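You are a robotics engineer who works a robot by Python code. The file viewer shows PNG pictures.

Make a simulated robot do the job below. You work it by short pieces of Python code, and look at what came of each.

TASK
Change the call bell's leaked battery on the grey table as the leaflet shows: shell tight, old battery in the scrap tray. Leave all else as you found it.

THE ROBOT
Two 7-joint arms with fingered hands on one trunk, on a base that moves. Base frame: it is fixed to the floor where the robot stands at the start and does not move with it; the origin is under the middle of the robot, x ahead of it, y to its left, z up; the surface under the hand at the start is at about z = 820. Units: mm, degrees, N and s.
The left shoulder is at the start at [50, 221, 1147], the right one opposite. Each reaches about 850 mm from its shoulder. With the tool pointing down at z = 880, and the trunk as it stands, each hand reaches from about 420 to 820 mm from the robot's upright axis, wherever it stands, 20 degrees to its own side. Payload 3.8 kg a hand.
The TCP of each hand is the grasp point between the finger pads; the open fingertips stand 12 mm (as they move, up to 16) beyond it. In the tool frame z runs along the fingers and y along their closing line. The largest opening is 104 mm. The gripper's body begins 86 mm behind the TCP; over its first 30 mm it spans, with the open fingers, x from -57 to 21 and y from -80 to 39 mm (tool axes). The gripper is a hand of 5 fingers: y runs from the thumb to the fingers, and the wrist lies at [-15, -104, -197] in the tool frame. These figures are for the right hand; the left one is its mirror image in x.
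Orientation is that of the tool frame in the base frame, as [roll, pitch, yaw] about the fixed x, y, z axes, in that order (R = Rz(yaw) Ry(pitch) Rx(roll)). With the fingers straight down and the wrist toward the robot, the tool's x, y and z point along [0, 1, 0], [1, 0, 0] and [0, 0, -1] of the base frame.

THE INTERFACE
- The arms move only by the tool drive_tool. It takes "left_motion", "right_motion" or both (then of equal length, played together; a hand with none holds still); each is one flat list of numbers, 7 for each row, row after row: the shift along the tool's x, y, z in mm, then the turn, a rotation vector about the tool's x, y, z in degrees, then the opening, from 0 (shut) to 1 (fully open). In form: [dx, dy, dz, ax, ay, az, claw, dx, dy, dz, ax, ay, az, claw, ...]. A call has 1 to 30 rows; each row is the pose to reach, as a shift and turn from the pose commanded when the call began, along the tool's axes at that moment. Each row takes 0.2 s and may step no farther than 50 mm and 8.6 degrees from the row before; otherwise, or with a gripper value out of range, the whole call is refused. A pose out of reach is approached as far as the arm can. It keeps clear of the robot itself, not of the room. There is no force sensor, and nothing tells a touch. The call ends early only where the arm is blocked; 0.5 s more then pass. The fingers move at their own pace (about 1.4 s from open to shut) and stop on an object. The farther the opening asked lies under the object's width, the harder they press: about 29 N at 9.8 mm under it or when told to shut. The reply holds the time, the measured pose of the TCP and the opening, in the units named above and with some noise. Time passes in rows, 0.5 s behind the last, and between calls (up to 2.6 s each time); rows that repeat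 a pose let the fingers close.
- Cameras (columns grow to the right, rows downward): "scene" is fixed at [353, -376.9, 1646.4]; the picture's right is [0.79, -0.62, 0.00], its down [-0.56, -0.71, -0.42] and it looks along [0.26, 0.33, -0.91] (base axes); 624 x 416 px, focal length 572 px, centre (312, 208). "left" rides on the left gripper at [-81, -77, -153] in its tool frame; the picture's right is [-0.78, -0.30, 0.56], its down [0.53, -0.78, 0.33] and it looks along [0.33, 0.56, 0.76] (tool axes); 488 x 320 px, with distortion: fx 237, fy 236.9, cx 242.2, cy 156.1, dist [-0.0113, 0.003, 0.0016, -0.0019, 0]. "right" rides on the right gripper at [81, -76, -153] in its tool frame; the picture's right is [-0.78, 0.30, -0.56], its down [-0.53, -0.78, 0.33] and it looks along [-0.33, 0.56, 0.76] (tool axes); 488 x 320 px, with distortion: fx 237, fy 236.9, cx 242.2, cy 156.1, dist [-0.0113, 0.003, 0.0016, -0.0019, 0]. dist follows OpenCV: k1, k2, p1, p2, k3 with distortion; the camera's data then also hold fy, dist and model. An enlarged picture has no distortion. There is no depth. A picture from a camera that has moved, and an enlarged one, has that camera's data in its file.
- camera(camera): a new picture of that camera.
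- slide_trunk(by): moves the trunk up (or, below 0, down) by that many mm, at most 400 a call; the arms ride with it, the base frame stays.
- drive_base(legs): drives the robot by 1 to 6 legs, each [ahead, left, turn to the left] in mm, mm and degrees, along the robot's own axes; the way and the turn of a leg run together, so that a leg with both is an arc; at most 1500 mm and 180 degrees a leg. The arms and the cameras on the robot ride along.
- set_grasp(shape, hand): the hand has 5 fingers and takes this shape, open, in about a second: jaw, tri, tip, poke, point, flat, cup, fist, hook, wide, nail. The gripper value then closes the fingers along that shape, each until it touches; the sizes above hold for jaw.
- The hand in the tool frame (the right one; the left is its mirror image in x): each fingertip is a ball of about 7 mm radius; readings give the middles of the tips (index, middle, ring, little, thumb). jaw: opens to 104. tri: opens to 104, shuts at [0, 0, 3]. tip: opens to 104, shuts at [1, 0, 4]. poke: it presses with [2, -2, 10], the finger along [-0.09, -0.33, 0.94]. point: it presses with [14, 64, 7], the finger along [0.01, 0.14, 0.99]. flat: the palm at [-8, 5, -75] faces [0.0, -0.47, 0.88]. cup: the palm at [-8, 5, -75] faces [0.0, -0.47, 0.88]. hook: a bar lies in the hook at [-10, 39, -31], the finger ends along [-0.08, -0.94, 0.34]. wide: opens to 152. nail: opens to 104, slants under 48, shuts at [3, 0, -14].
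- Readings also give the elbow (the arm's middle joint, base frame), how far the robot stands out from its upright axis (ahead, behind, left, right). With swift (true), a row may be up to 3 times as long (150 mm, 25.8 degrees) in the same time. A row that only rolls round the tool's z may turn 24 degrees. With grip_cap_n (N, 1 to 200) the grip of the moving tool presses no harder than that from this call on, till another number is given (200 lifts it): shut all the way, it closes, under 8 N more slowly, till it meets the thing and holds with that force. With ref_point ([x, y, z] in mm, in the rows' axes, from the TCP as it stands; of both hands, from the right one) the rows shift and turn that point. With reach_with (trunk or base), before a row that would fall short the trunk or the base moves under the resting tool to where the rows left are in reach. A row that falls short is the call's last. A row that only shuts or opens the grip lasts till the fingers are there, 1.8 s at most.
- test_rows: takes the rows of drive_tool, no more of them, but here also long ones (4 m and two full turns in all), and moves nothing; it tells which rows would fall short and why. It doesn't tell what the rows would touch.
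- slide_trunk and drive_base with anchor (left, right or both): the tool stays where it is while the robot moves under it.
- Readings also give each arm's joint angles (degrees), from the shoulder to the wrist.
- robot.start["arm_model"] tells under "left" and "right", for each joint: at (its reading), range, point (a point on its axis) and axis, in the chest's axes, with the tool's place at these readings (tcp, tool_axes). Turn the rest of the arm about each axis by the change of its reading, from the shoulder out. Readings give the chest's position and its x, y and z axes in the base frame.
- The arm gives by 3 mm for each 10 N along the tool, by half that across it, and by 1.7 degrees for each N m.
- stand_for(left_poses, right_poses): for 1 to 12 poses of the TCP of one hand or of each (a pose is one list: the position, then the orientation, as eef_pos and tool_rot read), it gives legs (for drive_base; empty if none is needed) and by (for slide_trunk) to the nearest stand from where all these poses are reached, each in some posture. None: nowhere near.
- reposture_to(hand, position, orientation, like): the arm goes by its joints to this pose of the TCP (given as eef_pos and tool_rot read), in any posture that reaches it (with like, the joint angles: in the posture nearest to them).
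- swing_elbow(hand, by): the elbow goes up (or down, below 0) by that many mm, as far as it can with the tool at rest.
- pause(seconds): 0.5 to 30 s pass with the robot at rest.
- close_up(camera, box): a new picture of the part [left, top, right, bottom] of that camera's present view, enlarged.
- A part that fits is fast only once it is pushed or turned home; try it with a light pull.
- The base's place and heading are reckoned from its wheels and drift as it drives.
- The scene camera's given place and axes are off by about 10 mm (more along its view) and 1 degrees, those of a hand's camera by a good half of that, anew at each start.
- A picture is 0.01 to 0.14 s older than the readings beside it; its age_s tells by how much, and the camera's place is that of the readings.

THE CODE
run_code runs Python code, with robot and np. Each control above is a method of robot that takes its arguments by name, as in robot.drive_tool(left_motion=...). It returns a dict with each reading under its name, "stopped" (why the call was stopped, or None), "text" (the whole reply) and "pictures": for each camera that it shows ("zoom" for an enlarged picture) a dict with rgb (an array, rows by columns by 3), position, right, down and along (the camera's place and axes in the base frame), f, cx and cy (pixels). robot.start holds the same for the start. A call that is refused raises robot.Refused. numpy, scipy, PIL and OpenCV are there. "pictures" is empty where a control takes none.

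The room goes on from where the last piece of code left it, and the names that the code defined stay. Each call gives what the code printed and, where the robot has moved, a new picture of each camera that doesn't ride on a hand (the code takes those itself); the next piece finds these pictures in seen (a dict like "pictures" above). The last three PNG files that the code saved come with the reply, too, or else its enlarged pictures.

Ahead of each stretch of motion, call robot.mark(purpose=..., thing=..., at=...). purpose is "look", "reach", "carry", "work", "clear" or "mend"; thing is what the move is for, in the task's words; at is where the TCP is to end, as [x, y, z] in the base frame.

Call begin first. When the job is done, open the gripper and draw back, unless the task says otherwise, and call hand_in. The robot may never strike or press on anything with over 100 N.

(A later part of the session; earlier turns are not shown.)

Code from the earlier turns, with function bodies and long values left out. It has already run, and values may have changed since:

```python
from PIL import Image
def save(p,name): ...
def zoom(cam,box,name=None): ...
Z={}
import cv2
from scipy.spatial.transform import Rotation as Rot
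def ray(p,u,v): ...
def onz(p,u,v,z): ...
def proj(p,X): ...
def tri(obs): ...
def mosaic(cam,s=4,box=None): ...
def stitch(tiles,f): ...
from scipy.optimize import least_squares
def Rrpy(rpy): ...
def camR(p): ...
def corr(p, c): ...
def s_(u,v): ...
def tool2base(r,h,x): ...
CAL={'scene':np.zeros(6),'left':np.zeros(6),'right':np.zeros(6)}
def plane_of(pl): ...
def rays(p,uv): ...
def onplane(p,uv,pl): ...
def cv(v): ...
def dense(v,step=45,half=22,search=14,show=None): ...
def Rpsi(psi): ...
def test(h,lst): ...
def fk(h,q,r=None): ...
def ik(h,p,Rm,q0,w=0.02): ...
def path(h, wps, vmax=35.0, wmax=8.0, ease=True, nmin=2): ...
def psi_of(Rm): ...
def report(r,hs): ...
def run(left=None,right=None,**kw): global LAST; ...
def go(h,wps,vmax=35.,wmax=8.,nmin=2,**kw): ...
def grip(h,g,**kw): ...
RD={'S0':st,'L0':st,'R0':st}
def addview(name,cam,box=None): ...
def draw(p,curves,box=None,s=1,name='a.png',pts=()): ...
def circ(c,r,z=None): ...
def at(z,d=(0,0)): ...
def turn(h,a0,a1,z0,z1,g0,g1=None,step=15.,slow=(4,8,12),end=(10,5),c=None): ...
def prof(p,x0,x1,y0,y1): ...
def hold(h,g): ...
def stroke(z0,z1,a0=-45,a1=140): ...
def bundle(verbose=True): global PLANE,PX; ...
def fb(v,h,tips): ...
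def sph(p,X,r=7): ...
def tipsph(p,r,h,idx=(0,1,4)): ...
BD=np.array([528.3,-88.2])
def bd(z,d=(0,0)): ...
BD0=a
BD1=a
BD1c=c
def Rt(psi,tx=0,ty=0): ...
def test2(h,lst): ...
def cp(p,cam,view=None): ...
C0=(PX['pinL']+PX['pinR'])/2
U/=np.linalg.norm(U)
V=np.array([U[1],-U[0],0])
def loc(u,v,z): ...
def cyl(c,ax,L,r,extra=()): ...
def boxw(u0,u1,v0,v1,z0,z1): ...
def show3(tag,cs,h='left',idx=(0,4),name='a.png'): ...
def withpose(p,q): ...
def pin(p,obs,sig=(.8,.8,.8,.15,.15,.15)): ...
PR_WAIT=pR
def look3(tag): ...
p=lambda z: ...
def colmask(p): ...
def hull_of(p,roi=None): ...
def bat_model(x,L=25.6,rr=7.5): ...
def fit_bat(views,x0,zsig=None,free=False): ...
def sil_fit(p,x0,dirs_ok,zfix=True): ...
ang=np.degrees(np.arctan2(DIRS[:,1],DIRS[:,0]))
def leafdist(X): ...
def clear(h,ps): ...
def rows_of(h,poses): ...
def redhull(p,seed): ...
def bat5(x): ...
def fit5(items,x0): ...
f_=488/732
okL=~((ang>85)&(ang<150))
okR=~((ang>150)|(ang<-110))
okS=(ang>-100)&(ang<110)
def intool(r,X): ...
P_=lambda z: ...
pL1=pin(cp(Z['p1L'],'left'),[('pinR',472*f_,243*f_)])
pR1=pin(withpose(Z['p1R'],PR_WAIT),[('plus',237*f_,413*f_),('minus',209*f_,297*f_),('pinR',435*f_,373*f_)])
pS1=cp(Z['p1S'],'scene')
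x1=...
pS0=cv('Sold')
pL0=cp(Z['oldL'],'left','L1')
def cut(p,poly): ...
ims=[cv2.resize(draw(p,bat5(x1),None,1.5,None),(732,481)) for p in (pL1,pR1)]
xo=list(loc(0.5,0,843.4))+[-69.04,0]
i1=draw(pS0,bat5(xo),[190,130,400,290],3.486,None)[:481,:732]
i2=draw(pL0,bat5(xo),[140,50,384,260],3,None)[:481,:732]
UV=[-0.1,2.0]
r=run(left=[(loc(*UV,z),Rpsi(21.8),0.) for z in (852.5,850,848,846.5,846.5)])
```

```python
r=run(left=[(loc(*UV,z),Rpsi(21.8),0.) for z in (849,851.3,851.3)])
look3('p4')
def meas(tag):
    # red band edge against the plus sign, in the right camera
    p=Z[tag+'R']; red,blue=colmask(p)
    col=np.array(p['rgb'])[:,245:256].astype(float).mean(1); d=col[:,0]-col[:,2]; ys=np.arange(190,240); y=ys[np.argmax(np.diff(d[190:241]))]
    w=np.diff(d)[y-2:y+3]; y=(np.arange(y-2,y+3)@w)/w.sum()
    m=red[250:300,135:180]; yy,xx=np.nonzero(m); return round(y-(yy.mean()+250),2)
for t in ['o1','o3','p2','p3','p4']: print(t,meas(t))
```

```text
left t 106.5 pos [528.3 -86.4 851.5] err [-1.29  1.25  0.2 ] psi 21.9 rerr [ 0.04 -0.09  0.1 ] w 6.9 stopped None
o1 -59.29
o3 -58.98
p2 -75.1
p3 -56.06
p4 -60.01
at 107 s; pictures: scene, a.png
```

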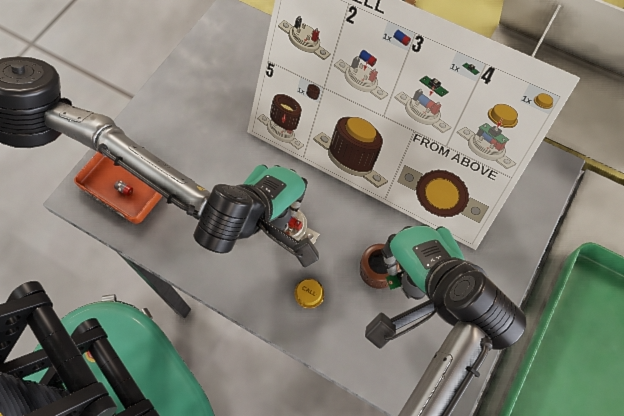

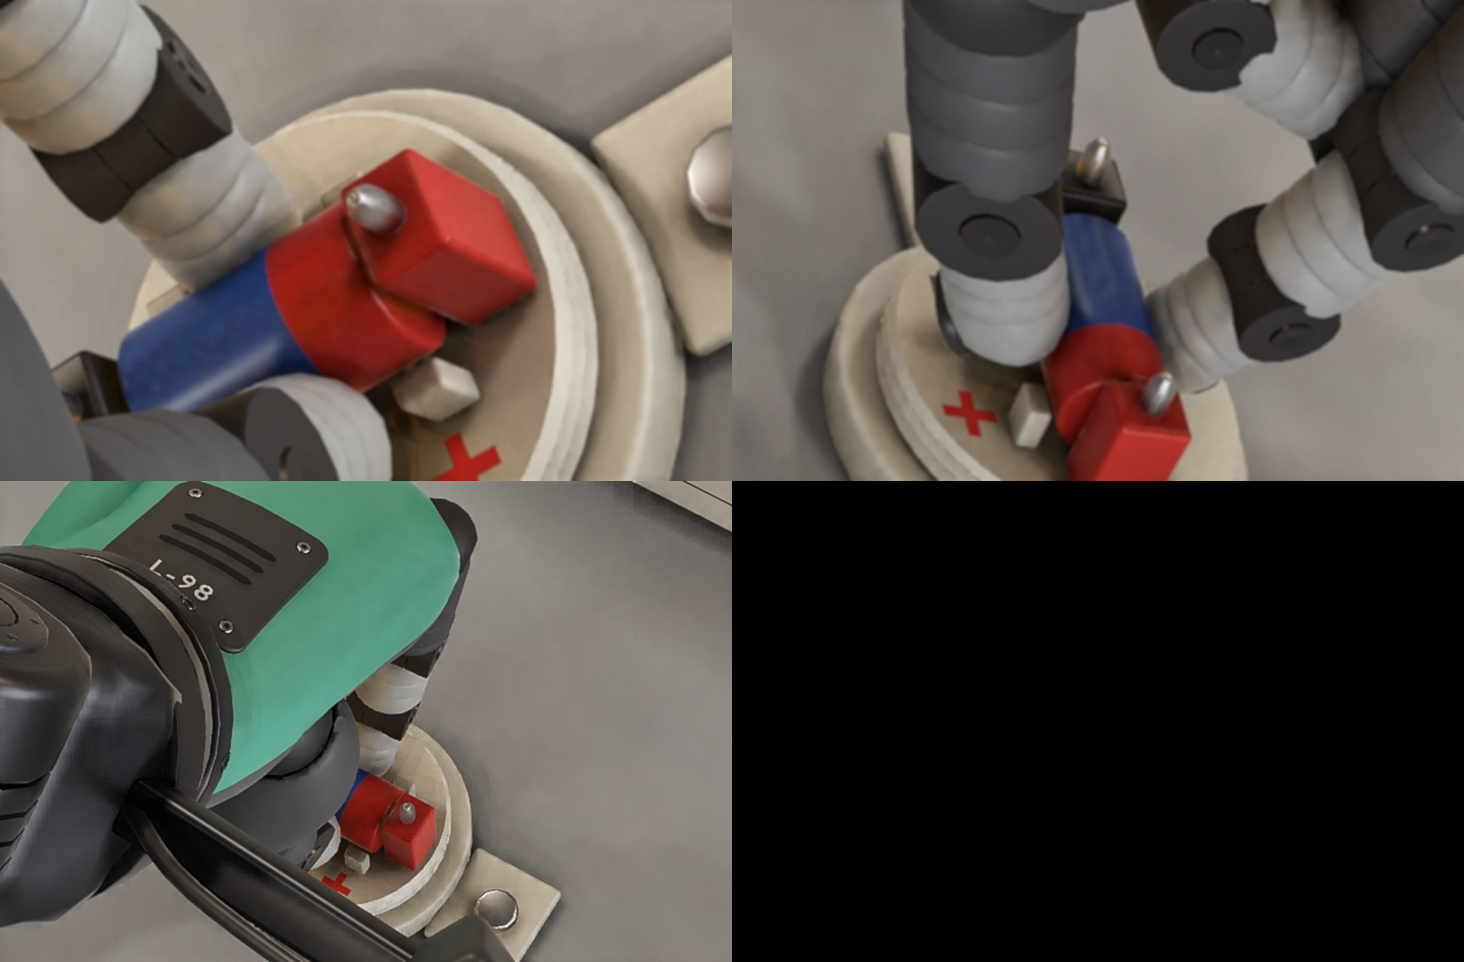

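```python
r=run(left=[(loc(*UV,z),Rpsi(21.8),0.) for z in (853.2,853.2)])
look3('p5'); print(meas('p5'))
```

```text
left t 107.1 pos [529.  -89.2 852.6] err [-0.59 -1.55 -0.6 ] psi 21.9 rerr [ 0.07 -0.19  0.1 ] w 6.9 stopped None
-68.79
at 107 s; pictures: scene, a.png
```

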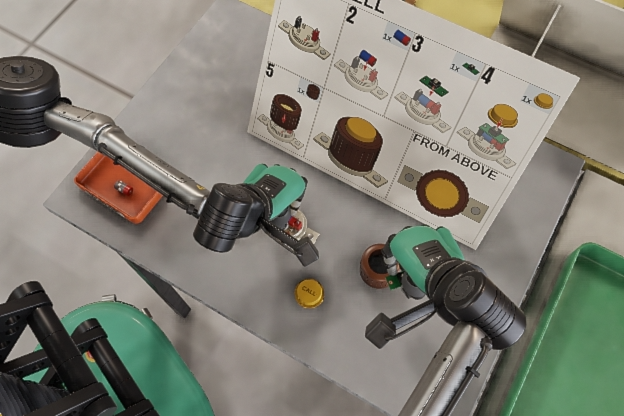

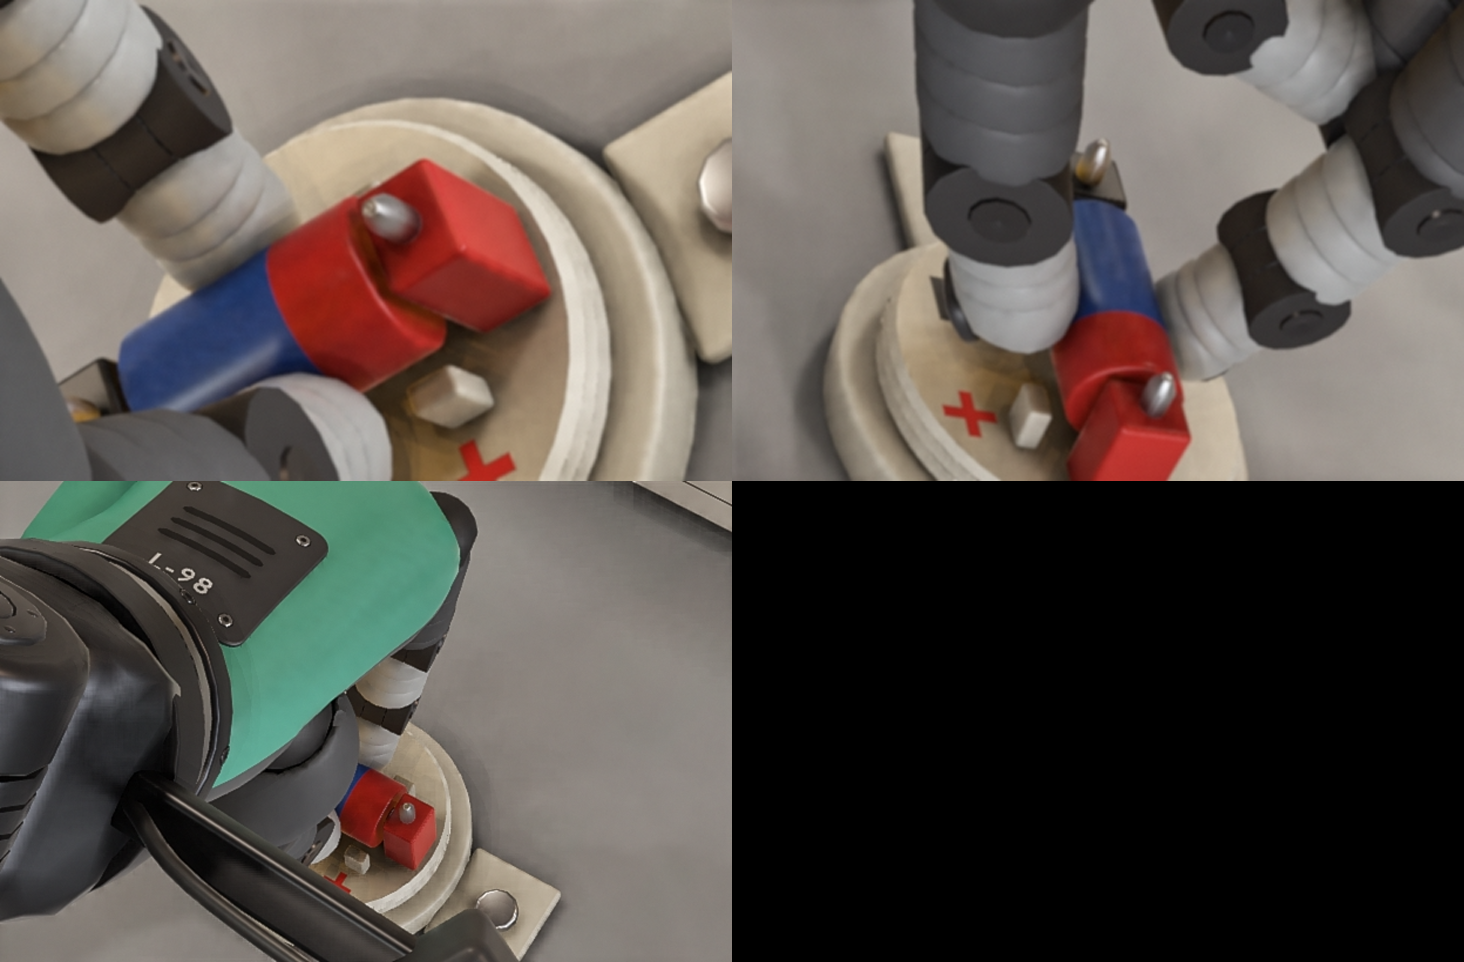

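```python
robot.mark(purpose='work',thing='new battery',at=[529.5,-87.6,851])
r=run(left=[(loc(*UV,z),Rpsi(21.8),0.) for z in (857,863,866,863,858,853.5,850,847,844.5,844,844)])
look3('p6'); print(meas('p6'))
r=run(left=[(loc(*UV,z),Rpsi(21.8),0.) for z in (848,851,851.8)])
look3('p7'); print(meas('p7'))
```

```text
left t 109.4 pos [530.  -88.1 847.9] err [ 0.41 -0.45  3.9 ] psi 21.9 rerr [-0.17 -0.39  0.1 ] w 7.0 stopped None
-55.28
left t 110.4 pos [528.7 -88.1 851.9] err [-0.89 -0.45  0.1 ] psi 21.9 rerr [-0.06 -0.13  0.1 ] w 6.9 stopped None
-63.73
at 110 s; pictures: scene, a.png
```

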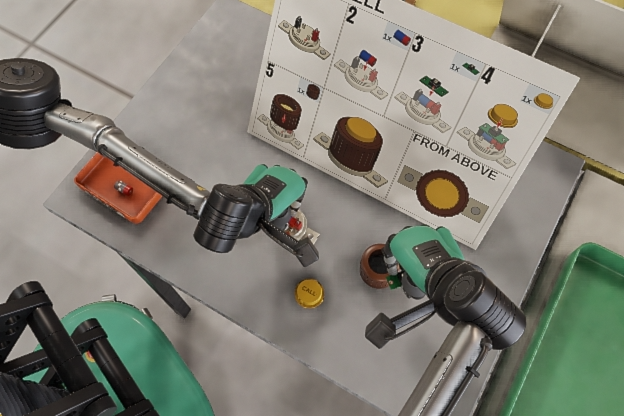

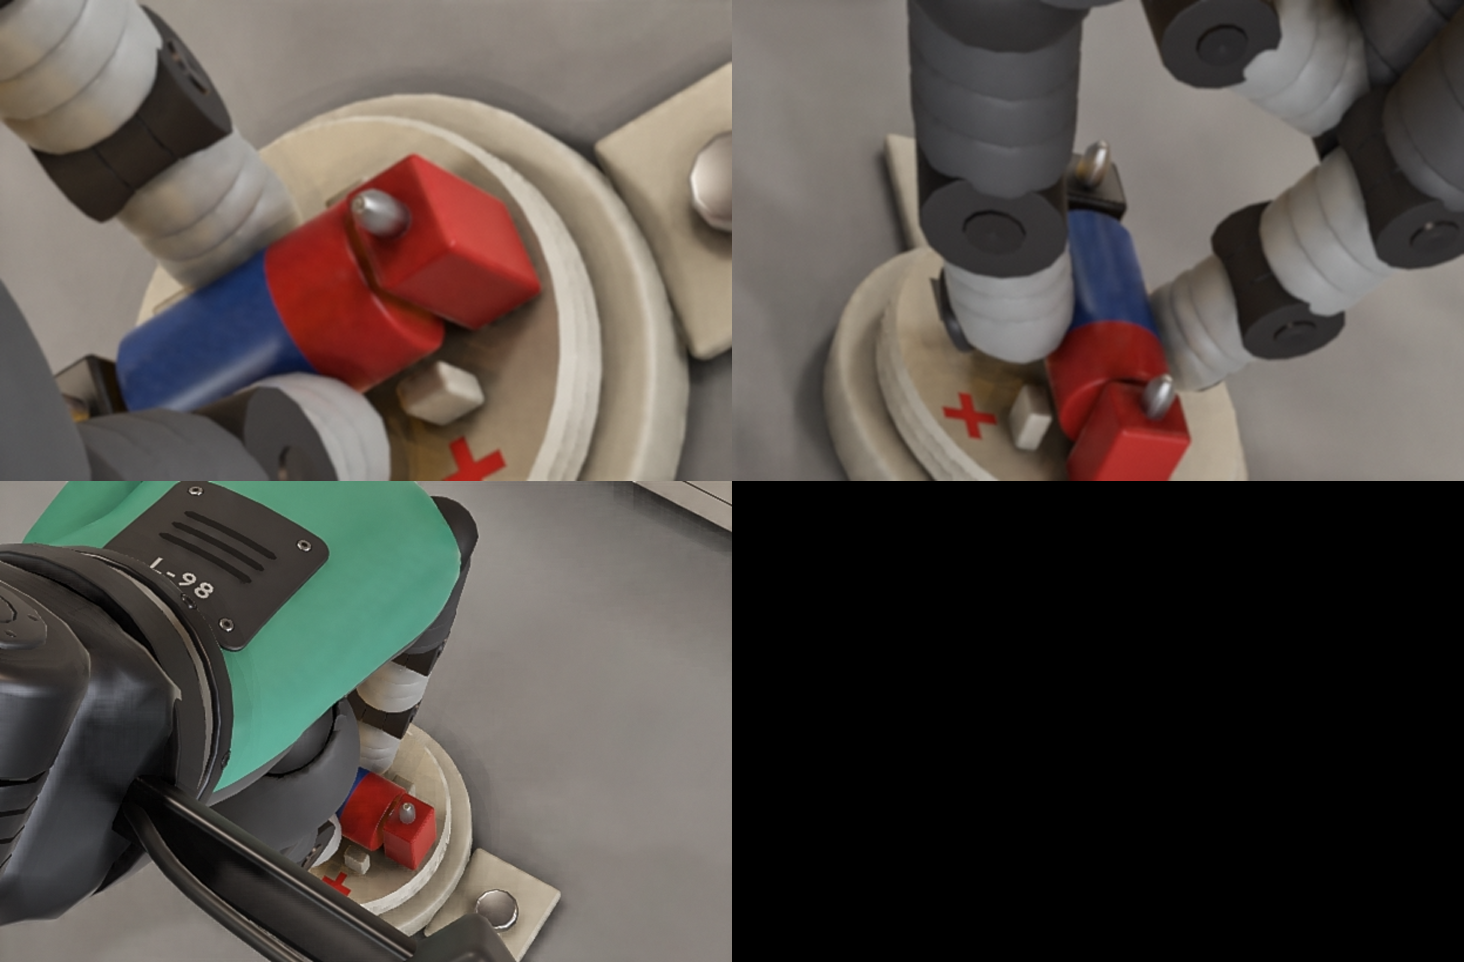

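```python
def handcam(h,p,Rm):
    s=-1 if h=='left' else 1
    ref=Z['p7L'] if h=='left' else Z['p7R']; r=RD['p7']; R0=Rrpy(r[h+'_tool_rot']); p0=np.array(r[h+'_eef_pos']); T=Rm@R0.T
    return corr(dict(position=p+T@(ref['position']-p0),right=T@ref['right'],down=T@ref['down'],along=T@ref['along'],f=237.,cx=242.2,cy=156.1),CAL[h])
for p_,a_ in [([505,150,925],-55),([505,150,935],-40),([505,150,925],-70)]: print(a_,proj(handcam('left',np.array(p_,float),Rpsi(a_)),at(855)))
robot.mark(purpose='carry',thing='new battery',at=[529,-87.8,850.3])
r=run(left=[(loc(-0.1,1.6,850.2),Rpsi(21.8),0.)]*2+[(loc(-0.1,1.6,850.2),Rpsi(21.8),0.2)])
robot.mark(purpose='clear',thing='new battery',at=[505,150,930])
r=run(left=[(loc(-0.1,1.2,z),Rpsi(21.8),0.22) for z in (854,863,874)])
look3('p8'); print(meas('p8'))
```

```text
-55 [[295.86  23.23]]
-40 [[347.4   13.89]]
-70 [[255.7  44.5]]
left t 112.3 pos [528.7 -88.1 851.5] err [-0.51 -0.31  1.3 ] psi 21.9 rerr [-0.06 -0.13  0.1 ] w 21.2 stopped None
left t 113.4 pos [527.9 -89.  873.4] err [-0.94 -1.07 -0.6 ] psi 21.9 rerr [-0.06 -0.13  0.1 ] w 22.0 stopped None
-55.69
at 113 s; pictures: scene, a.png
```

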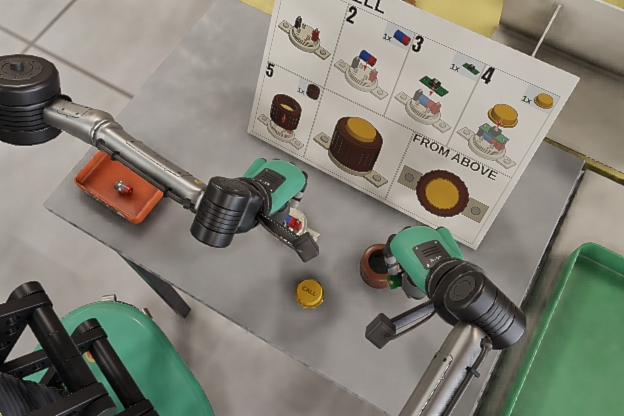

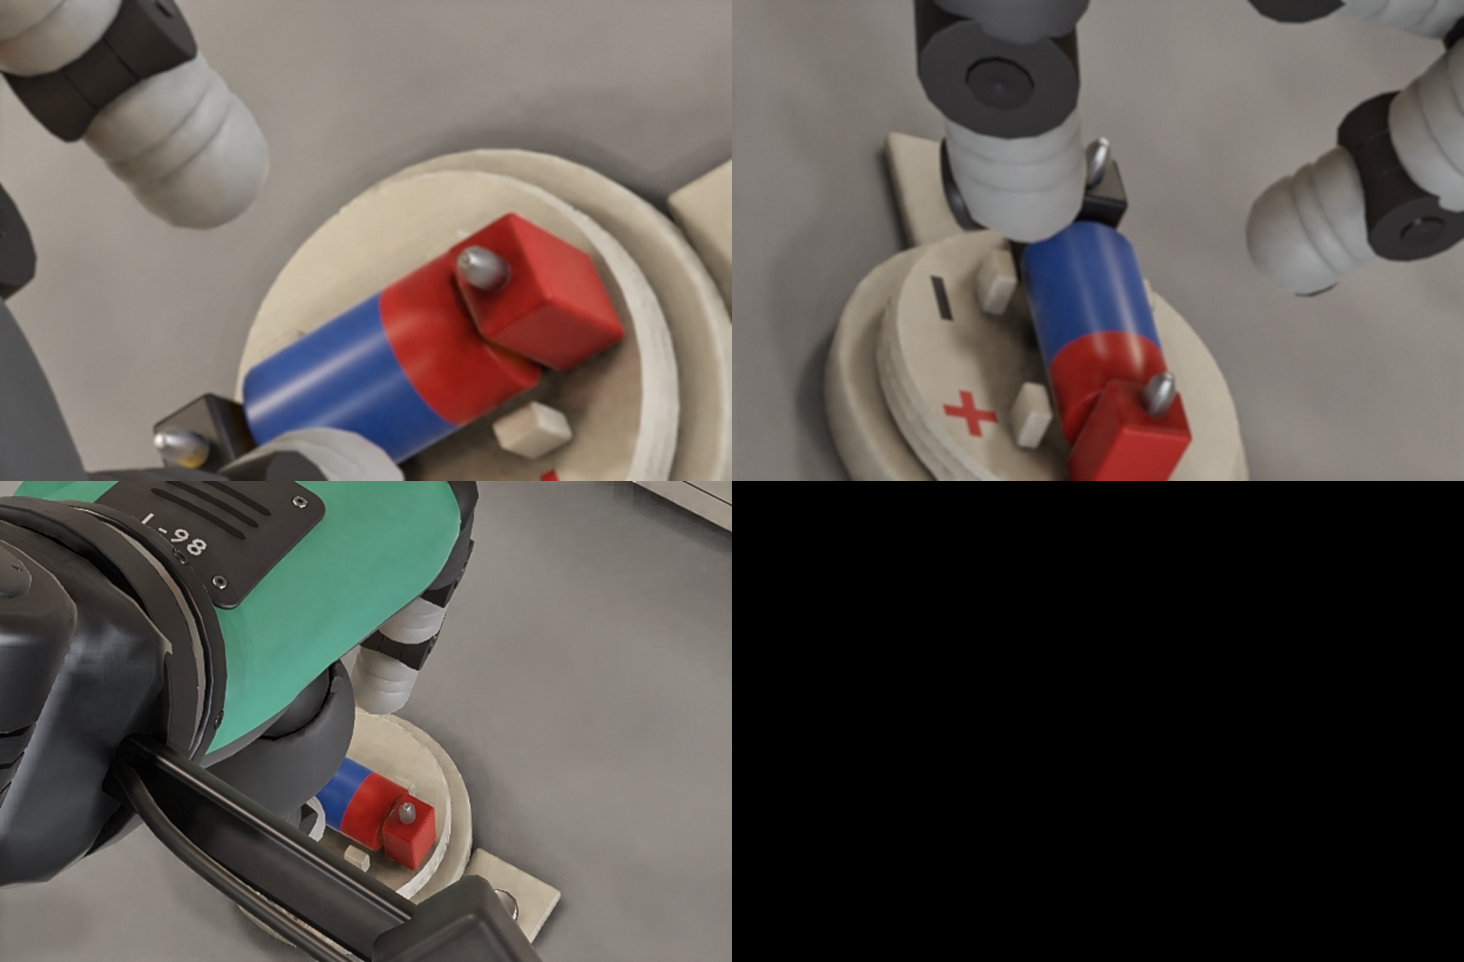

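```python
ps=path('left',[(loc(25,-3,900),12,0.25),([505,150,928],-62,0.3)],vmax=32)
clear('left',ps)
r=run(left=ps)
Z['new']=zoom('scene',[240,185,344,254]); Z['newR']=zoom('right',[134,14,216,68])
u,v=proj(cp(robot.camera(camera='left')['pictures']['left'],'left'),at(852))[0]; print(u,v)
BOXL=[u-41,max(0,v-27),u+41,max(0,v-27)+54]; Z['newL']=zoom('left',BOXL)
xo=list(loc(0.4,0,843.4))+[-69.04,0]
i1=draw(cp(Z['new'],'scene'),bat5(xo),[190,130,400,290],3.486,None)[:481,:732]; i2=draw(cp(Z['old'],'scene'),bat5(xo),[190,130,400,290],3.486,None)[:481,:732]
ims=[cv2.resize(np.array(Z[x]['rgb']),(732,481),interpolation=cv2.INTER_CUBIC) for x in ('newR','newL')]
Image.fromarray(np.vstack([np.hstack([i1,i2]),np.hstack(ims)])).save('a.png')
```

```text
leaflet clearance [ 85. 114.  92.  88.  81. 138. 118. 169. 200. 257.]
left t 116.2 pos [503.8 151.4 928.2] err [-1.2  1.4  0.2] psi -62.2 rerr [-0.   0.  -0.2] w 28.2 stopped None
275.67291597591156 38.0650576170286
at 116 s; pictures: scene, a.png
```

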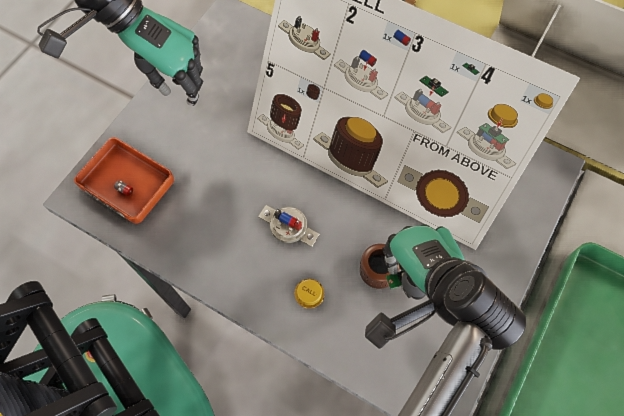

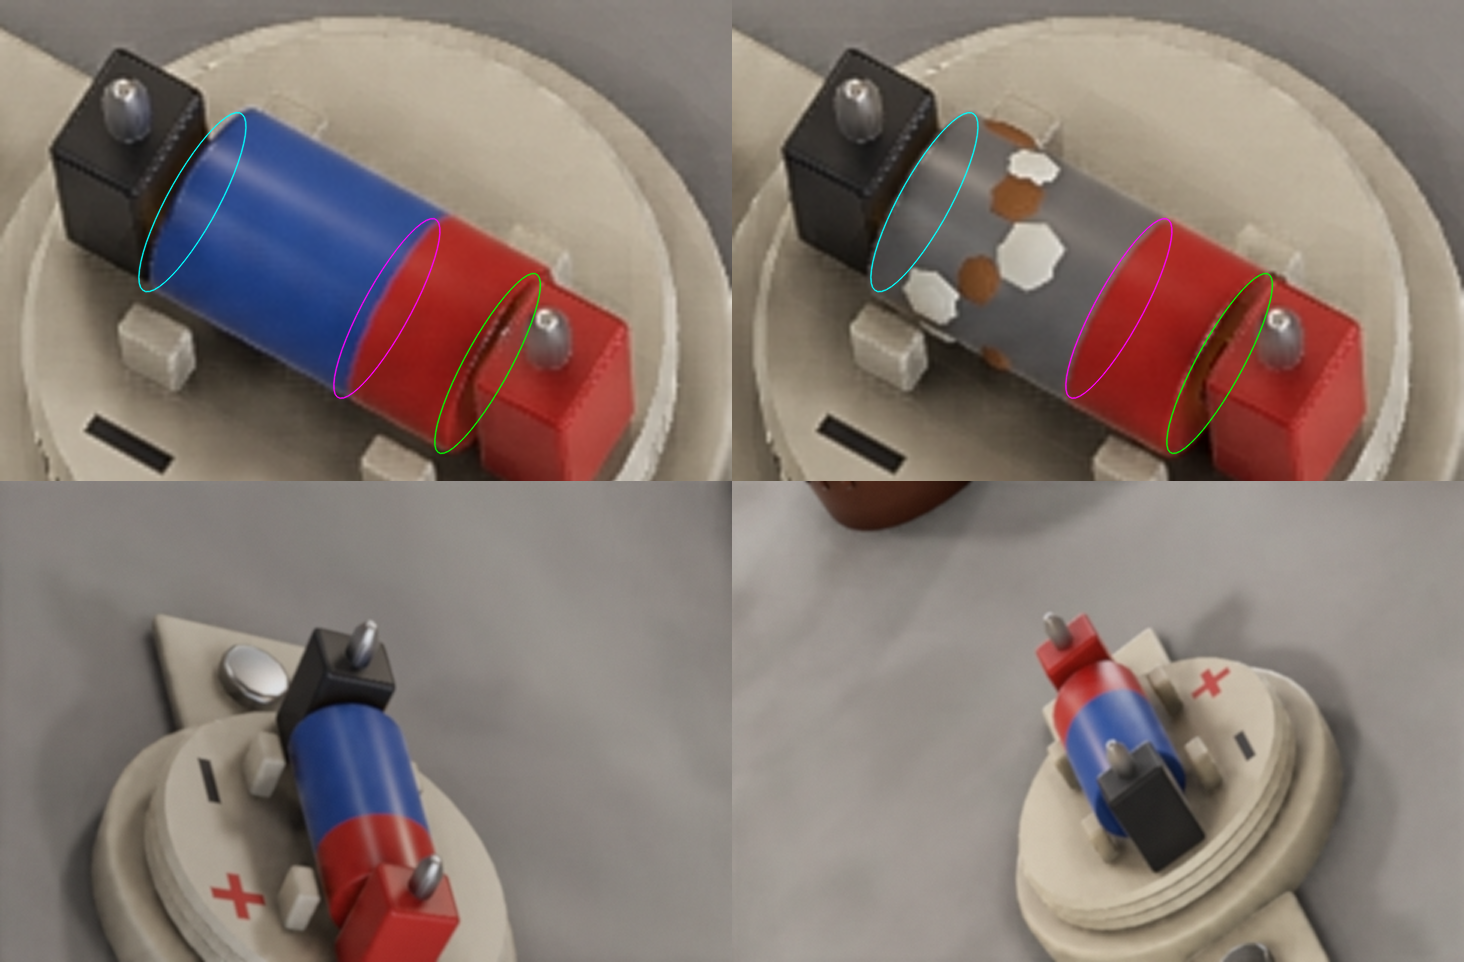

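```python
def centroid(p,uv,kind,rad=22):
    im=np.array(p['rgb']).astype(float); H,W=im.shape[:2]; yy,xx=np.mgrid[:H,:W]; near=(xx-uv[0])**2+(yy-uv[1])**2<rad**2
    if kind=='white':
        g=im.mean(2); m=near&(g>0.8*g[int(uv[1]),int(uv[0])])
    else:
        m=near&(im[...,0]>1.6*im[...,1])
    n,lab=cv2.connectedComponents(m.astype(np.uint8)); m=lab==lab[int(uv[1]),int(uv[0])]
    return xx[m].mean()+.5,yy[m].mean()+.5
pL2=pin(cp(Z['o2L'],'left'),[('pinR',337*f_,183*f_),('plus',454*f_,459*f_)]); pR2=pin(withpose(Z['o2R'],PR_WAIT),[('plus',238*f_,412*f_),('pinR',436*f_,372*f_),('pinL',370*f_,139*f_)])
a_=centroid(pL2,(202*f_,329*f_),'white'); b_=centroid(pR2,(374*f_,284*f_),'white')
X,e=tri([(pL2,*a_),(pR2,*b_)]); print('spot o2',(X-C0)@U,(X-C0)@V,X[2],e)
X=PX['spot']; print('spot first',(X-C0)@U,(X-C0)@V,X[2])
i1=draw(pL2,bat5(xo),None,1.5,None); i2=draw(pR2,bat5(xo),None,1.5,None)
Image.fromarray(np.hstack([i1,i2])).save('a.png')
```

```text
pin [ 0.37 -0.44 -0.46  0.01  0.06 -0.01] base shift [ 0.22 -0.64  0.29] res [-0.18 -0.67  0.26  0.63]
pin [ 0.09  0.15  0.03 -0.02 -0.01  0.07] base shift [ 0.13 -0.13 -0.02] res [-0.46 -0.85  0.17  0.86  0.31  0.01]
spot o2 3.1078655626481493 0.327327526751358 849.4320330153329 [np.float64(0.017709860868893767), np.float64(0.01770986086909461)]
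spot first 2.2770437309727294 -1.977840314390677 850.6841276324365
at 116 s; pictures: a.png
```

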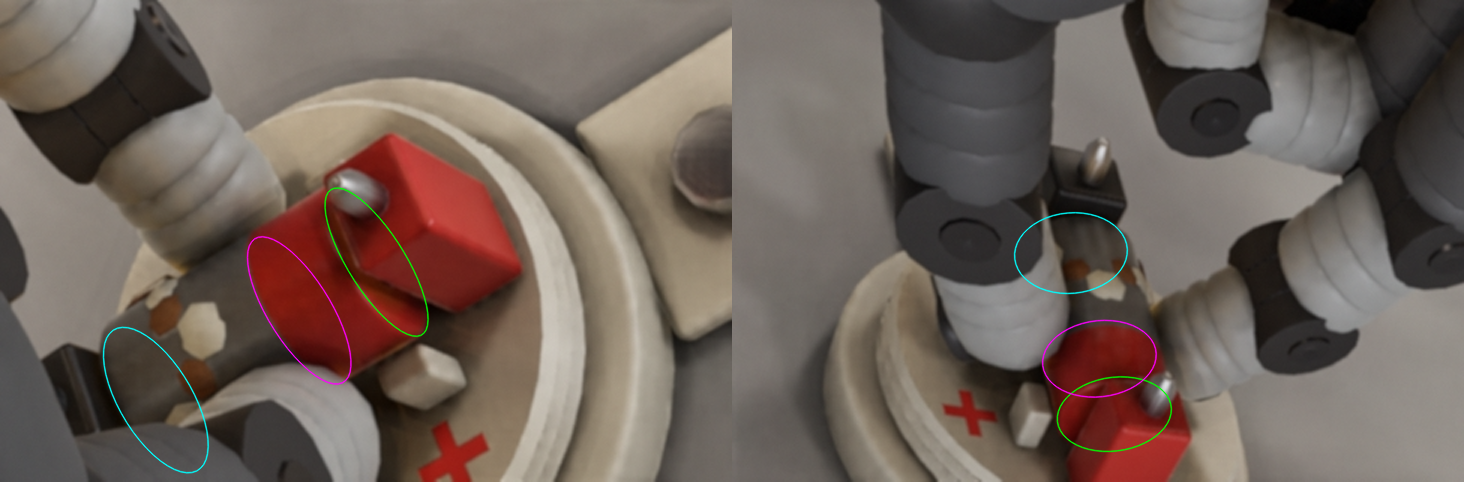

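```python
robot.mark(purpose='carry',thing='board of the call bell',at=[528.3,-88.2,857.4])
r=go('right',[(bd(893,(3,-10)),23,0.),(bd(882),21.3,0.),(bd(872),21.3,0.)],vmax=30,grip_cap_n=18)
print(r['right_fingertips'])
a=zoom('right',[175,165,267,225]); c=zoom('right',[150,165,272,245]); l=zoom('left',BOXL)
def side(ims,name='a.png',s=1.5,cols=2):
    ims=[cv2.resize(np.array(p['rgb']) if isinstance(p,dict) else p,(int(488*s),int(321*s)),interpolation=cv2.INTER_CUBIC) for p in ims]
    while len(ims)%cols: ims.append(np.zeros_like(ims[0]))
    Image.fromarray(np.vstack([np.hstack(ims[i:i+cols]) for i in range(0,len(ims),cols)])).save(name)
def shift(p,q,box,sr=25):
    g=lambda x:cv2.cvtColor(np.array(x['rgb']),cv2.COLOR_RGB2GRAY).astype(np.float32)
    A=g(p);Bq=cv2.copyMakeBorder(g(q),sr,sr,sr,sr,cv2.BORDER_REPLICATE); x0,y0,x1,y1=box
    c=cv2.matchTemplate(Bq[y0:y1+2*sr,x0:x1+2*sr],A[y0:y1,x0:x1],cv2.TM_CCOEFF_NORMED); _,mx,_,(i,j)=cv2.minMaxLoc(c)
    i=min(max(i,1),2*sr-1);j=min(max(j,1),2*sr-1)
    dx=(c[j,i-1]-c[j,i+1])/(2*(c[j,i-1]-2*c[j,i]+c[j,i+1])); dy=(c[j-1,i]-c[j+1,i])/(2*(c[j-1,i]-2*c[j,i]+c[j+1,i]))
    return np.array([i-sr+dx,j-sr+dy]).round(2),round(mx,2)
print('board',shift(BD1,a,[230,140,280,200]),shift(BD1,a,[420,255,475,315]),shift(BD1,a,[360,185,420,250]))
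print('base',shift(BD1c,c,[30,50,160,190]),shift(BD1c,c,[195,235,235,265]),shift(BD1c,c,[185,110,245,185]))
side([a,BD1,c,l])
```

```text
right t 118.3 pos [527.5 -87.4 870.4] err [-0.8  0.8 -1.6] psi 21.5 rerr [-0.06 -0.13  0.2 ] w 14.4 stopped None
[[8.0, 14.1, 3.9], [-8.8, 13.2, 3.7], [-25.0, -4.2, -66.2], [-37.3, -5.0, -71.0], [-1.9, -14.8, 3.2]]
board (array([ 5.62, 10.98], dtype=float32), 0.97) (array([ 3.93, -0.57], dtype=float32), 0.91) (array([7.31, 6.26], dtype=float32), 0.99)
base (array([1.04, 6.26], dtype=float32), 0.99) (array([1.82, 7.17], dtype=float32), 0.99) (array([1.73, 6.09], dtype=float32), 0.99)
at 118 s; pictures: scene, a.png
```

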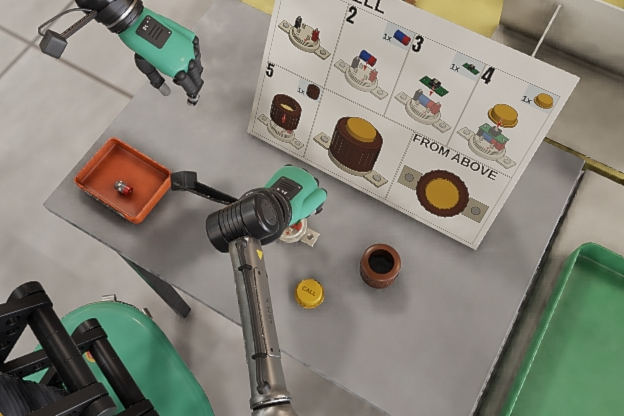

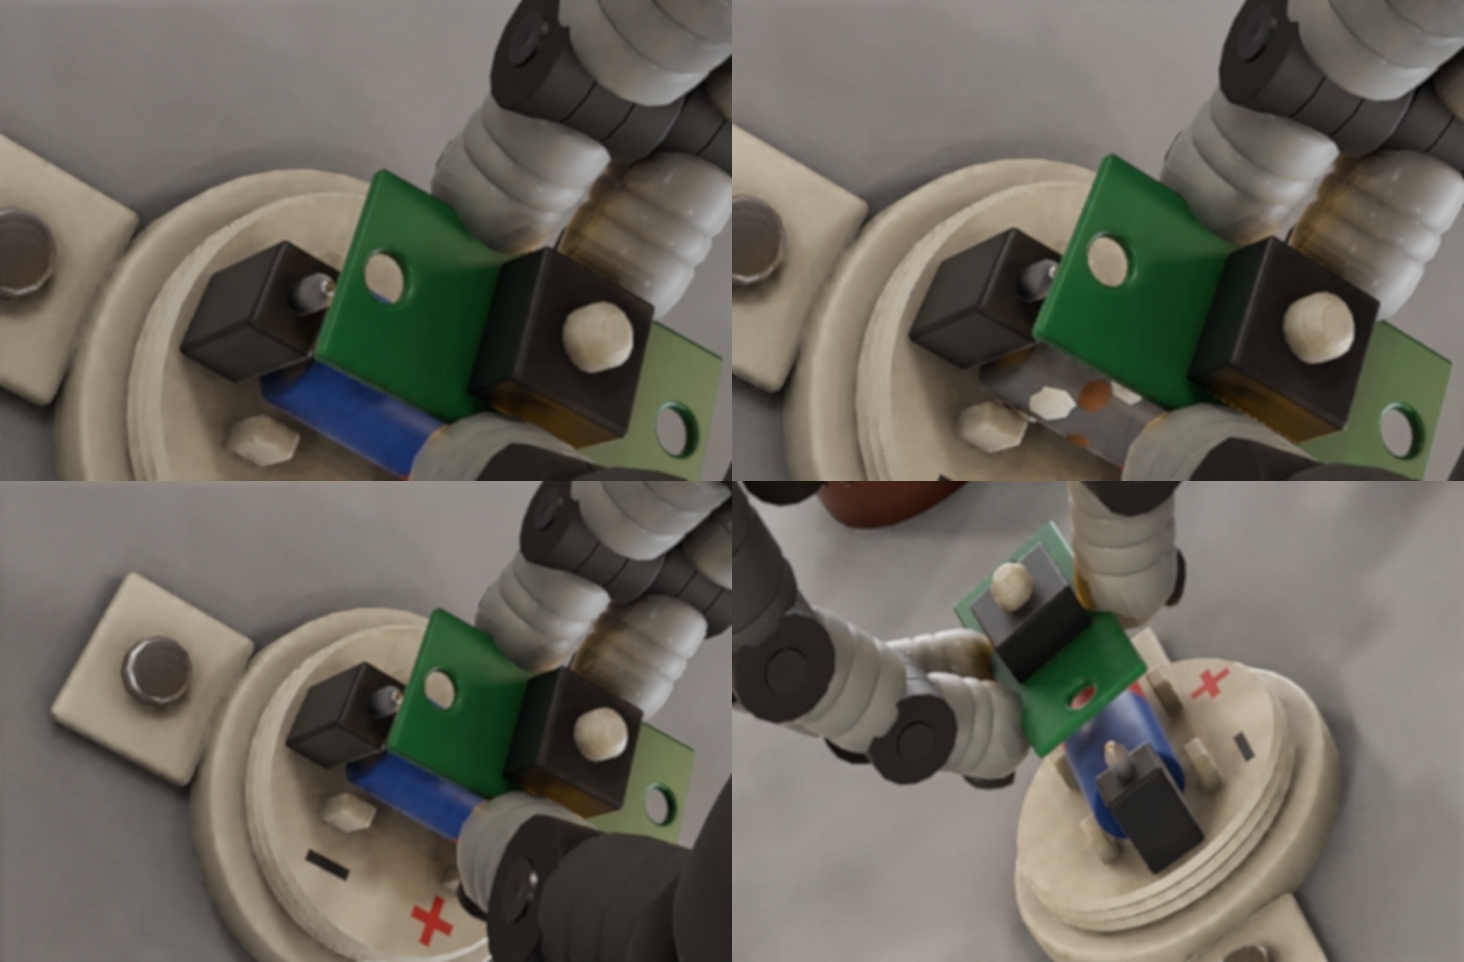

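```python
for n_ in ['bLf','bLn','bRf','stem','pinL','pinR']: print(n_,((PX[n_]-C0)@U).round(2),((PX[n_]-C0)@V).round(2),PX[n_][2].round(2))
BM={'Lf':(22,9.85,0),'Ln':(22,-9.85,0),'Rf':(-22,9.85,0),'Rn':(-22,-9.85,0),'hL':(18.1,0,0),'hR':(-18.1,0,0),'st':(0,0,11.25)}
FR=np.stack([U,V,[0,0,1.]],1)  # u,v,z -> base (left-handed listing, used only for points)
def board_pts(x,names):
    Rm=Rot.from_rotvec(np.radians(x[3]*U+x[4]*V+x[5]*np.array([0,0,1.]))).as_matrix()
    return np.array([loc(x[0],x[1],x[2])+Rm@(FR@np.array(BM[n])) for n in names])
def fit_board(items,z0):
    def f(x): return np.concatenate([(proj(p,board_pts(x,list(o)))-np.array(list(o.values()))).ravel() for p,o in items])
    s=least_squares(f,[0,0,z0,0,0,0.]); x=s.x
    h=board_pts(x,['hL','hR']); print('u,v,z',x[:3],'rot about U,V,z',x[3:],'res',s.fun.round(1)); print('holes u',(h-C0)@U,'v',(h-C0)@V,'z',h[:,2]); return x
def sc(o,f=488/732): return {a:(b[0]*f,b[1]*f) for a,b in o.items()}
pc=pin(cp(c,'right'),[('tabLf',132*f_,(572-481)*f_),('tabLn',51*f_,(712-481)*f_),('minus',327*f_,(864-481)*f_),('plus',432*f_,(921-481)*f_),('pinL',397*f_,(697-481)*f_)])
pa=withpose(a,pc)
pl=pin(cp(l,'left'),[('plus',(1210-732)*f_,(683-481)*f_),('minus',(1244-732)*f_,(745-481)*f_),('pinL',(1111-732)*f_,(742-481)*f_)])
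oa=sc({'Lf':(381,168),'Ln':(314,354),'Rf':(723,357),'hL':(387,276),'hR':(677,430),'st':(603,338)})
ol=sc({'Lf':(308,278),'Ln':(415,184),'Rf':(222,127),'Rn':(320,40),'hL':(348,214),'st':(276,100)})
xb_=fit_board([(pa,oa),(pl,ol)],868)
def board_curves(x):
    Rm=Rot.from_rotvec(np.radians(x[3]*U+x[4]*V+x[5]*np.array([0,0,1.]))).as_matrix()
    cs=[board_pts(x,['Lf','Ln','Rn','Rf','Lf'])]
    for n_,rr in (('hL',2.3),('hR',2.3),('st',3)): cs.append(board_pts(x,[n_])[0]+(circ([0,0,0],rr))@Rm.T)
    return cs
side([draw(p,board_curves(xb_),None,2,None) for p in (pa,pl)],s=2)
```

```text
bLf 22.08 9.39 854.06
bLn 21.92 -10.25 853.59
bRf -21.95 10.16 854.63
stem 0.09 0.06 865.35
pinL 18.09 -0.0 858.92
pinR -18.09 -0.0 859.14
pin [ 0.37 -0.05 -0.01 -0.01  0.05 -0.03] base shift [ 0.22 -0.19  0.23] res [-0.51 -0.05  0.6  -0.19  0.49  0.58 -0.11  0.2  -0.36 -0.53]
pin [-0.14  0.48  0.07 -0.    0.02 -0.04] base shift [ 0.21  0.44 -0.13] res [ 0.45 -1.54  0.03 -0.27 -0.5   1.86]
u,v,z [ -1.43   0.87 867.98] rot about U,V,z [ 0.47 -0.1   3.3 ] res [ 0.2  0.3  2.5  0.9 -0.2 -0.1 -1.7  0.6 -1.3  0.  -0.6 -1.8 -2.1 -2.6 -1.   1.  -0.7 -1.2  0.2 -0.4  1.4  1.6  1.2  0.3]
holes u [ 16.64 -19.5 ] v [-0.17  1.92] z [867.95 868.01]
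at 118 s; pictures: a.png
```

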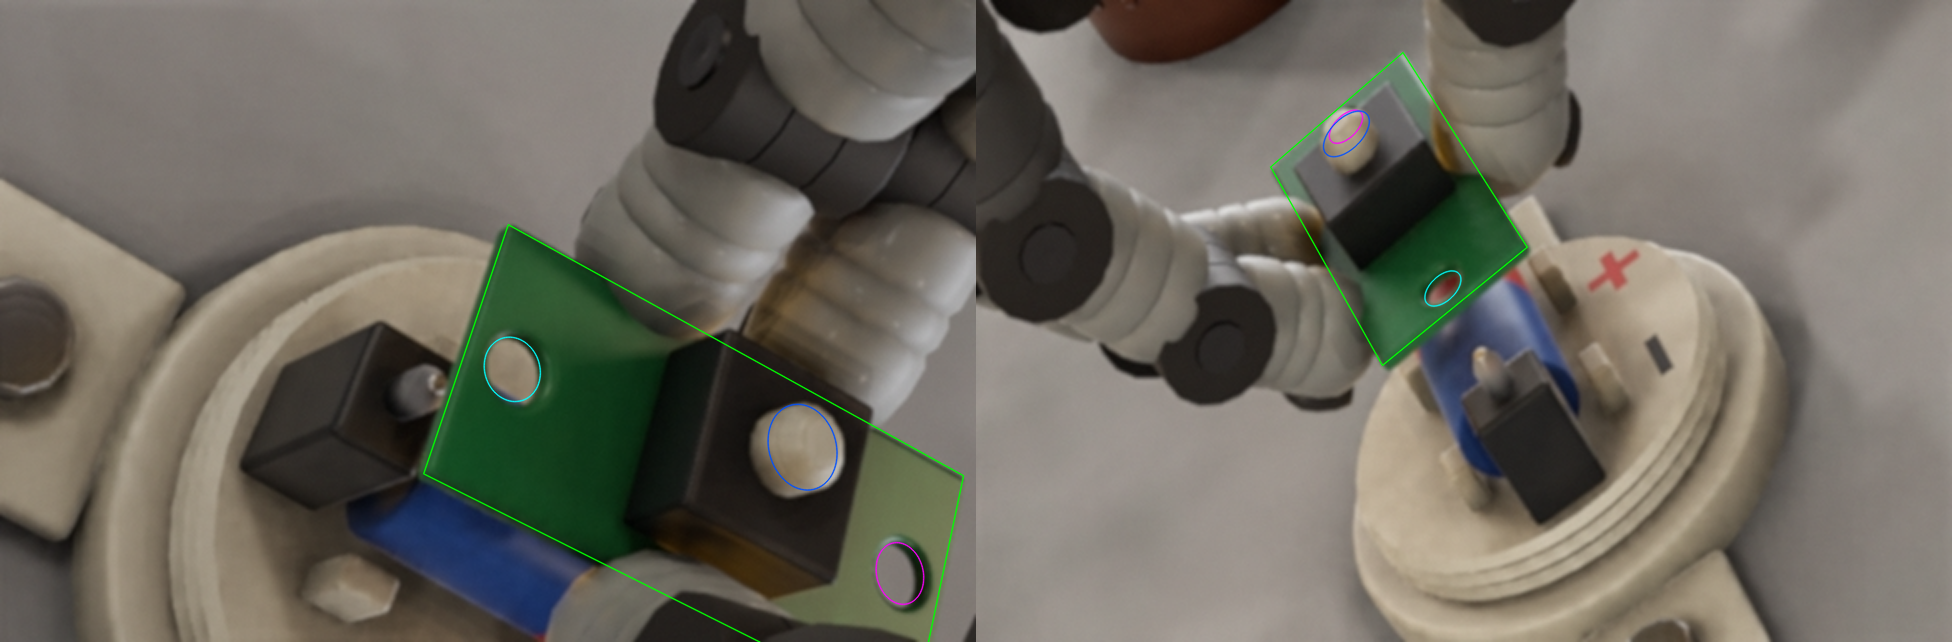

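```python
BD=BD+1.4*U[:2]-0.85*V[:2]; PSB=21.3-2.9
r=run(right=[(bd(869.5),Rpsi(19.3),0.),(bd(866.5),Rpsi(PSB),0.),(bd(865.5),Rpsi(PSB),0.)])
a2=zoom('right',[175,165,267,225]); c2=zoom('right',[150,165,272,245]); l2=zoom('left',BOXL)
print('in grip',shift(a,a2,[232,150,282,205],8),shift(a,a2,[425,255,475,315],8),shift(a,a2,[365,190,425,255],8))
side([a2,l2,c2],s=1.5)
```

```text
right t 120.1 pos [526.8 -87.9 866. ] err [-0.21 -0.7   0.5 ] psi 18.8 rerr [ 0.06 -0.19  0.4 ] w 14.3 stopped None
in grip (array([12.26,  6.53], dtype=float32), 0.01) (array([-3.03, -0.53], dtype=float32), 0.97) (array([-4.23, -2.25], dtype=float32), 0.99)
at 120 s; pictures: scene, a.png
```

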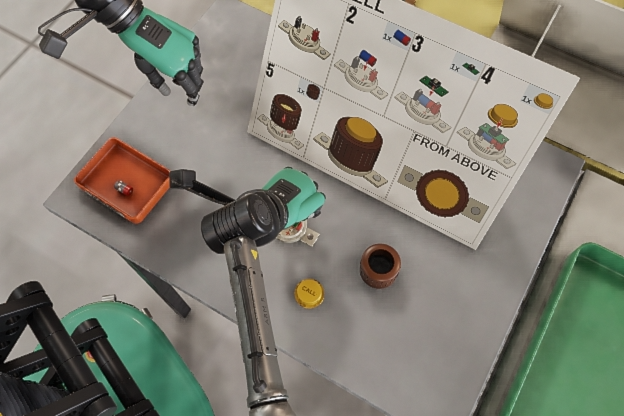

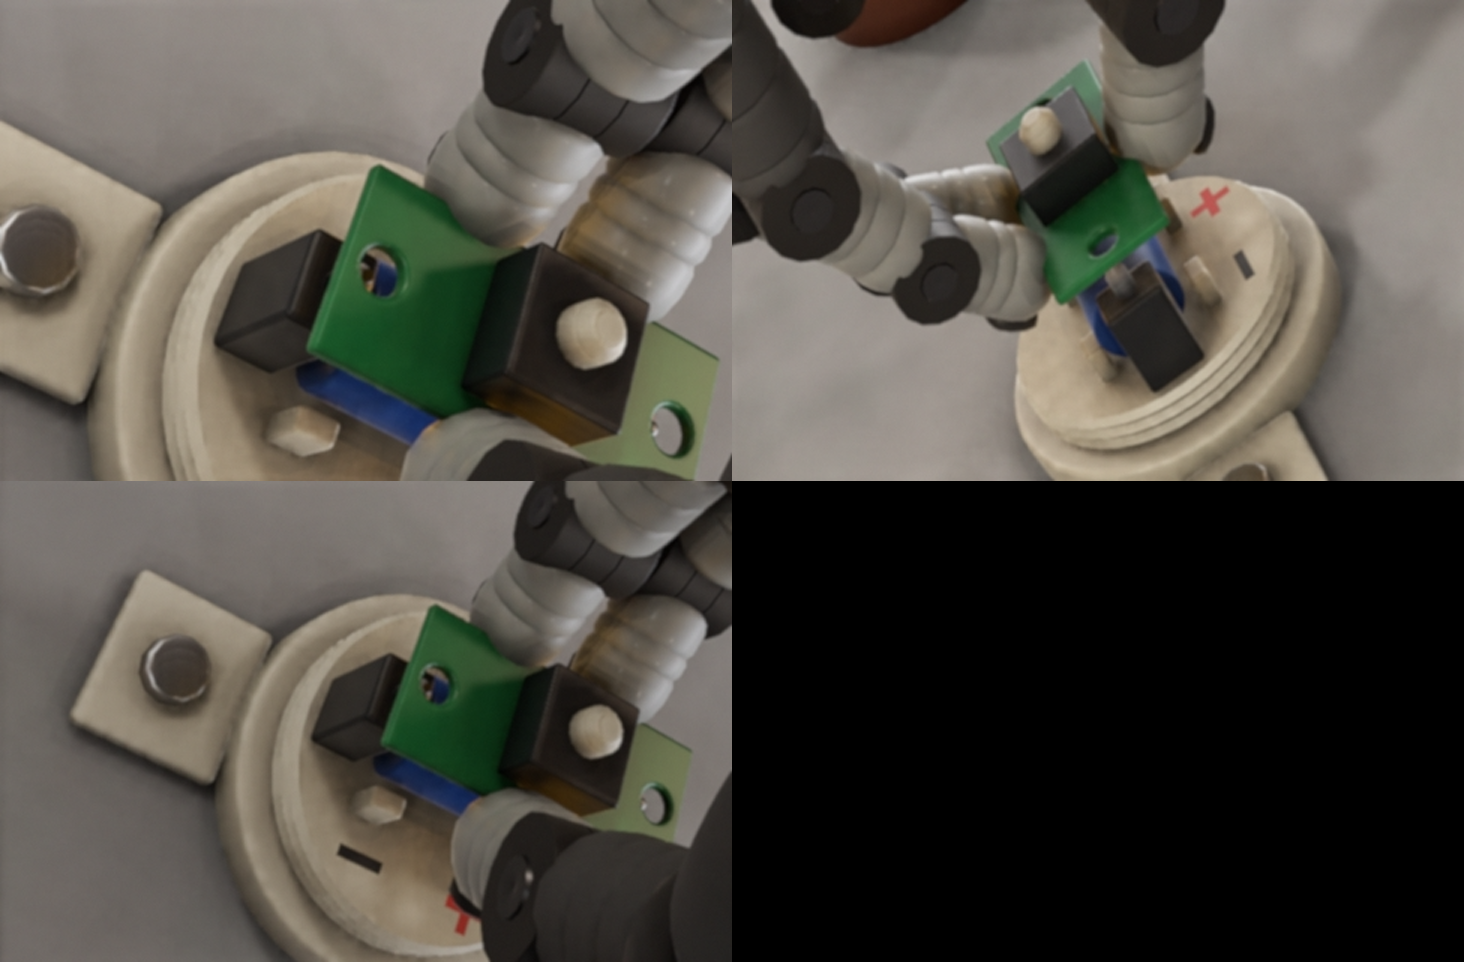

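```python
pc=pin(cp(c2,'right'),[('tabLf',145*f_,(570-481)*f_),('tabLn',71*f_,(714-481)*f_),('minus',360*f_,(859-481)*f_),('pinR',644*f_,(804-481)*f_)])
pa=withpose(a2,pc); pl2=withpose(l2,pl)
oa=sc({'Lf':(376,165),'Ln':(306,349),'Rf':(719,359),'hL':(381,272),'hR':(672,430),'st':(597,335)})
ol=sc({'Lf':(1057-732,303),'Ln':(1169-732,217),'Rf':(986-732,143),'Rn':(1086-732,61),'hL':(1103-732,242),'st':(1038-732,126)})
xb_=fit_board([(pa,oa),(pl2,ol)],861.5)
print(proj(pa,[PX['pinL'],PX['pinR']])*1.5, proj(pa,[PX['pinL']+[0,0,xb_[2]-859],PX['pinR']+[0,0,xb_[2]-859]])*1.5)
```

```text
pin [ 0.38 -0.65  0.02  0.11  0.01 -0.1 ] base shift [0.57 0.24 0.42] res [-0.46 -0.9   0.26  1.11  0.41  0.1  -0.12 -0.57]
u,v,z [  0.54  -0.93 862.69] rot about U,V,z [ 0.33 -0.05 -0.07] res [ 0.6 -1.   3.2  0.9  0.2 -1.2 -1.4  0.3 -1.   0.1  0.2 -1.3  0.7 -1.3 -0.2  0.9  0.3 -1.2  1.5 -0.5  1.7  2.2  1.1 -0.4]
holes u [ 18.64 -17.56] v [-0.91 -0.95] z [862.67 862.7 ]
[[366.97 274.3 ]
 [655.07 428.29]] [[386.19 266.51]
 [677.21 423.26]]
at 120 s; pictures: none, as the robot has not moved
```

```python
BD=BD-0.35*U[:2]+0.8*V[:2]
robot.mark(purpose='work',thing='board of the call bell',at=[float(BD[0]),float(BD[1]),856.5])
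r=run(right=[(bd(z),Rpsi(PSB),0.) for z in (865,863.5,861.5,859.5,857.5,856.5)])
a3=zoom('right',[175,165,267,225]); c3=zoom('right',[150,165,272,245]); l3=zoom('left',BOXL); s3=zoom('scene',[240,185,344,254])
side([a3,l3,BD0,s3],s=1.5)
```

```text
right t 121.8 pos [527.2 -88.5 858.1] err [-0.68 -1.26  1.6 ] psi 18.8 rerr [ 0.1  -0.28  0.4 ] w 8.9 stopped None
at 122 s; pictures: scene, a.png
```

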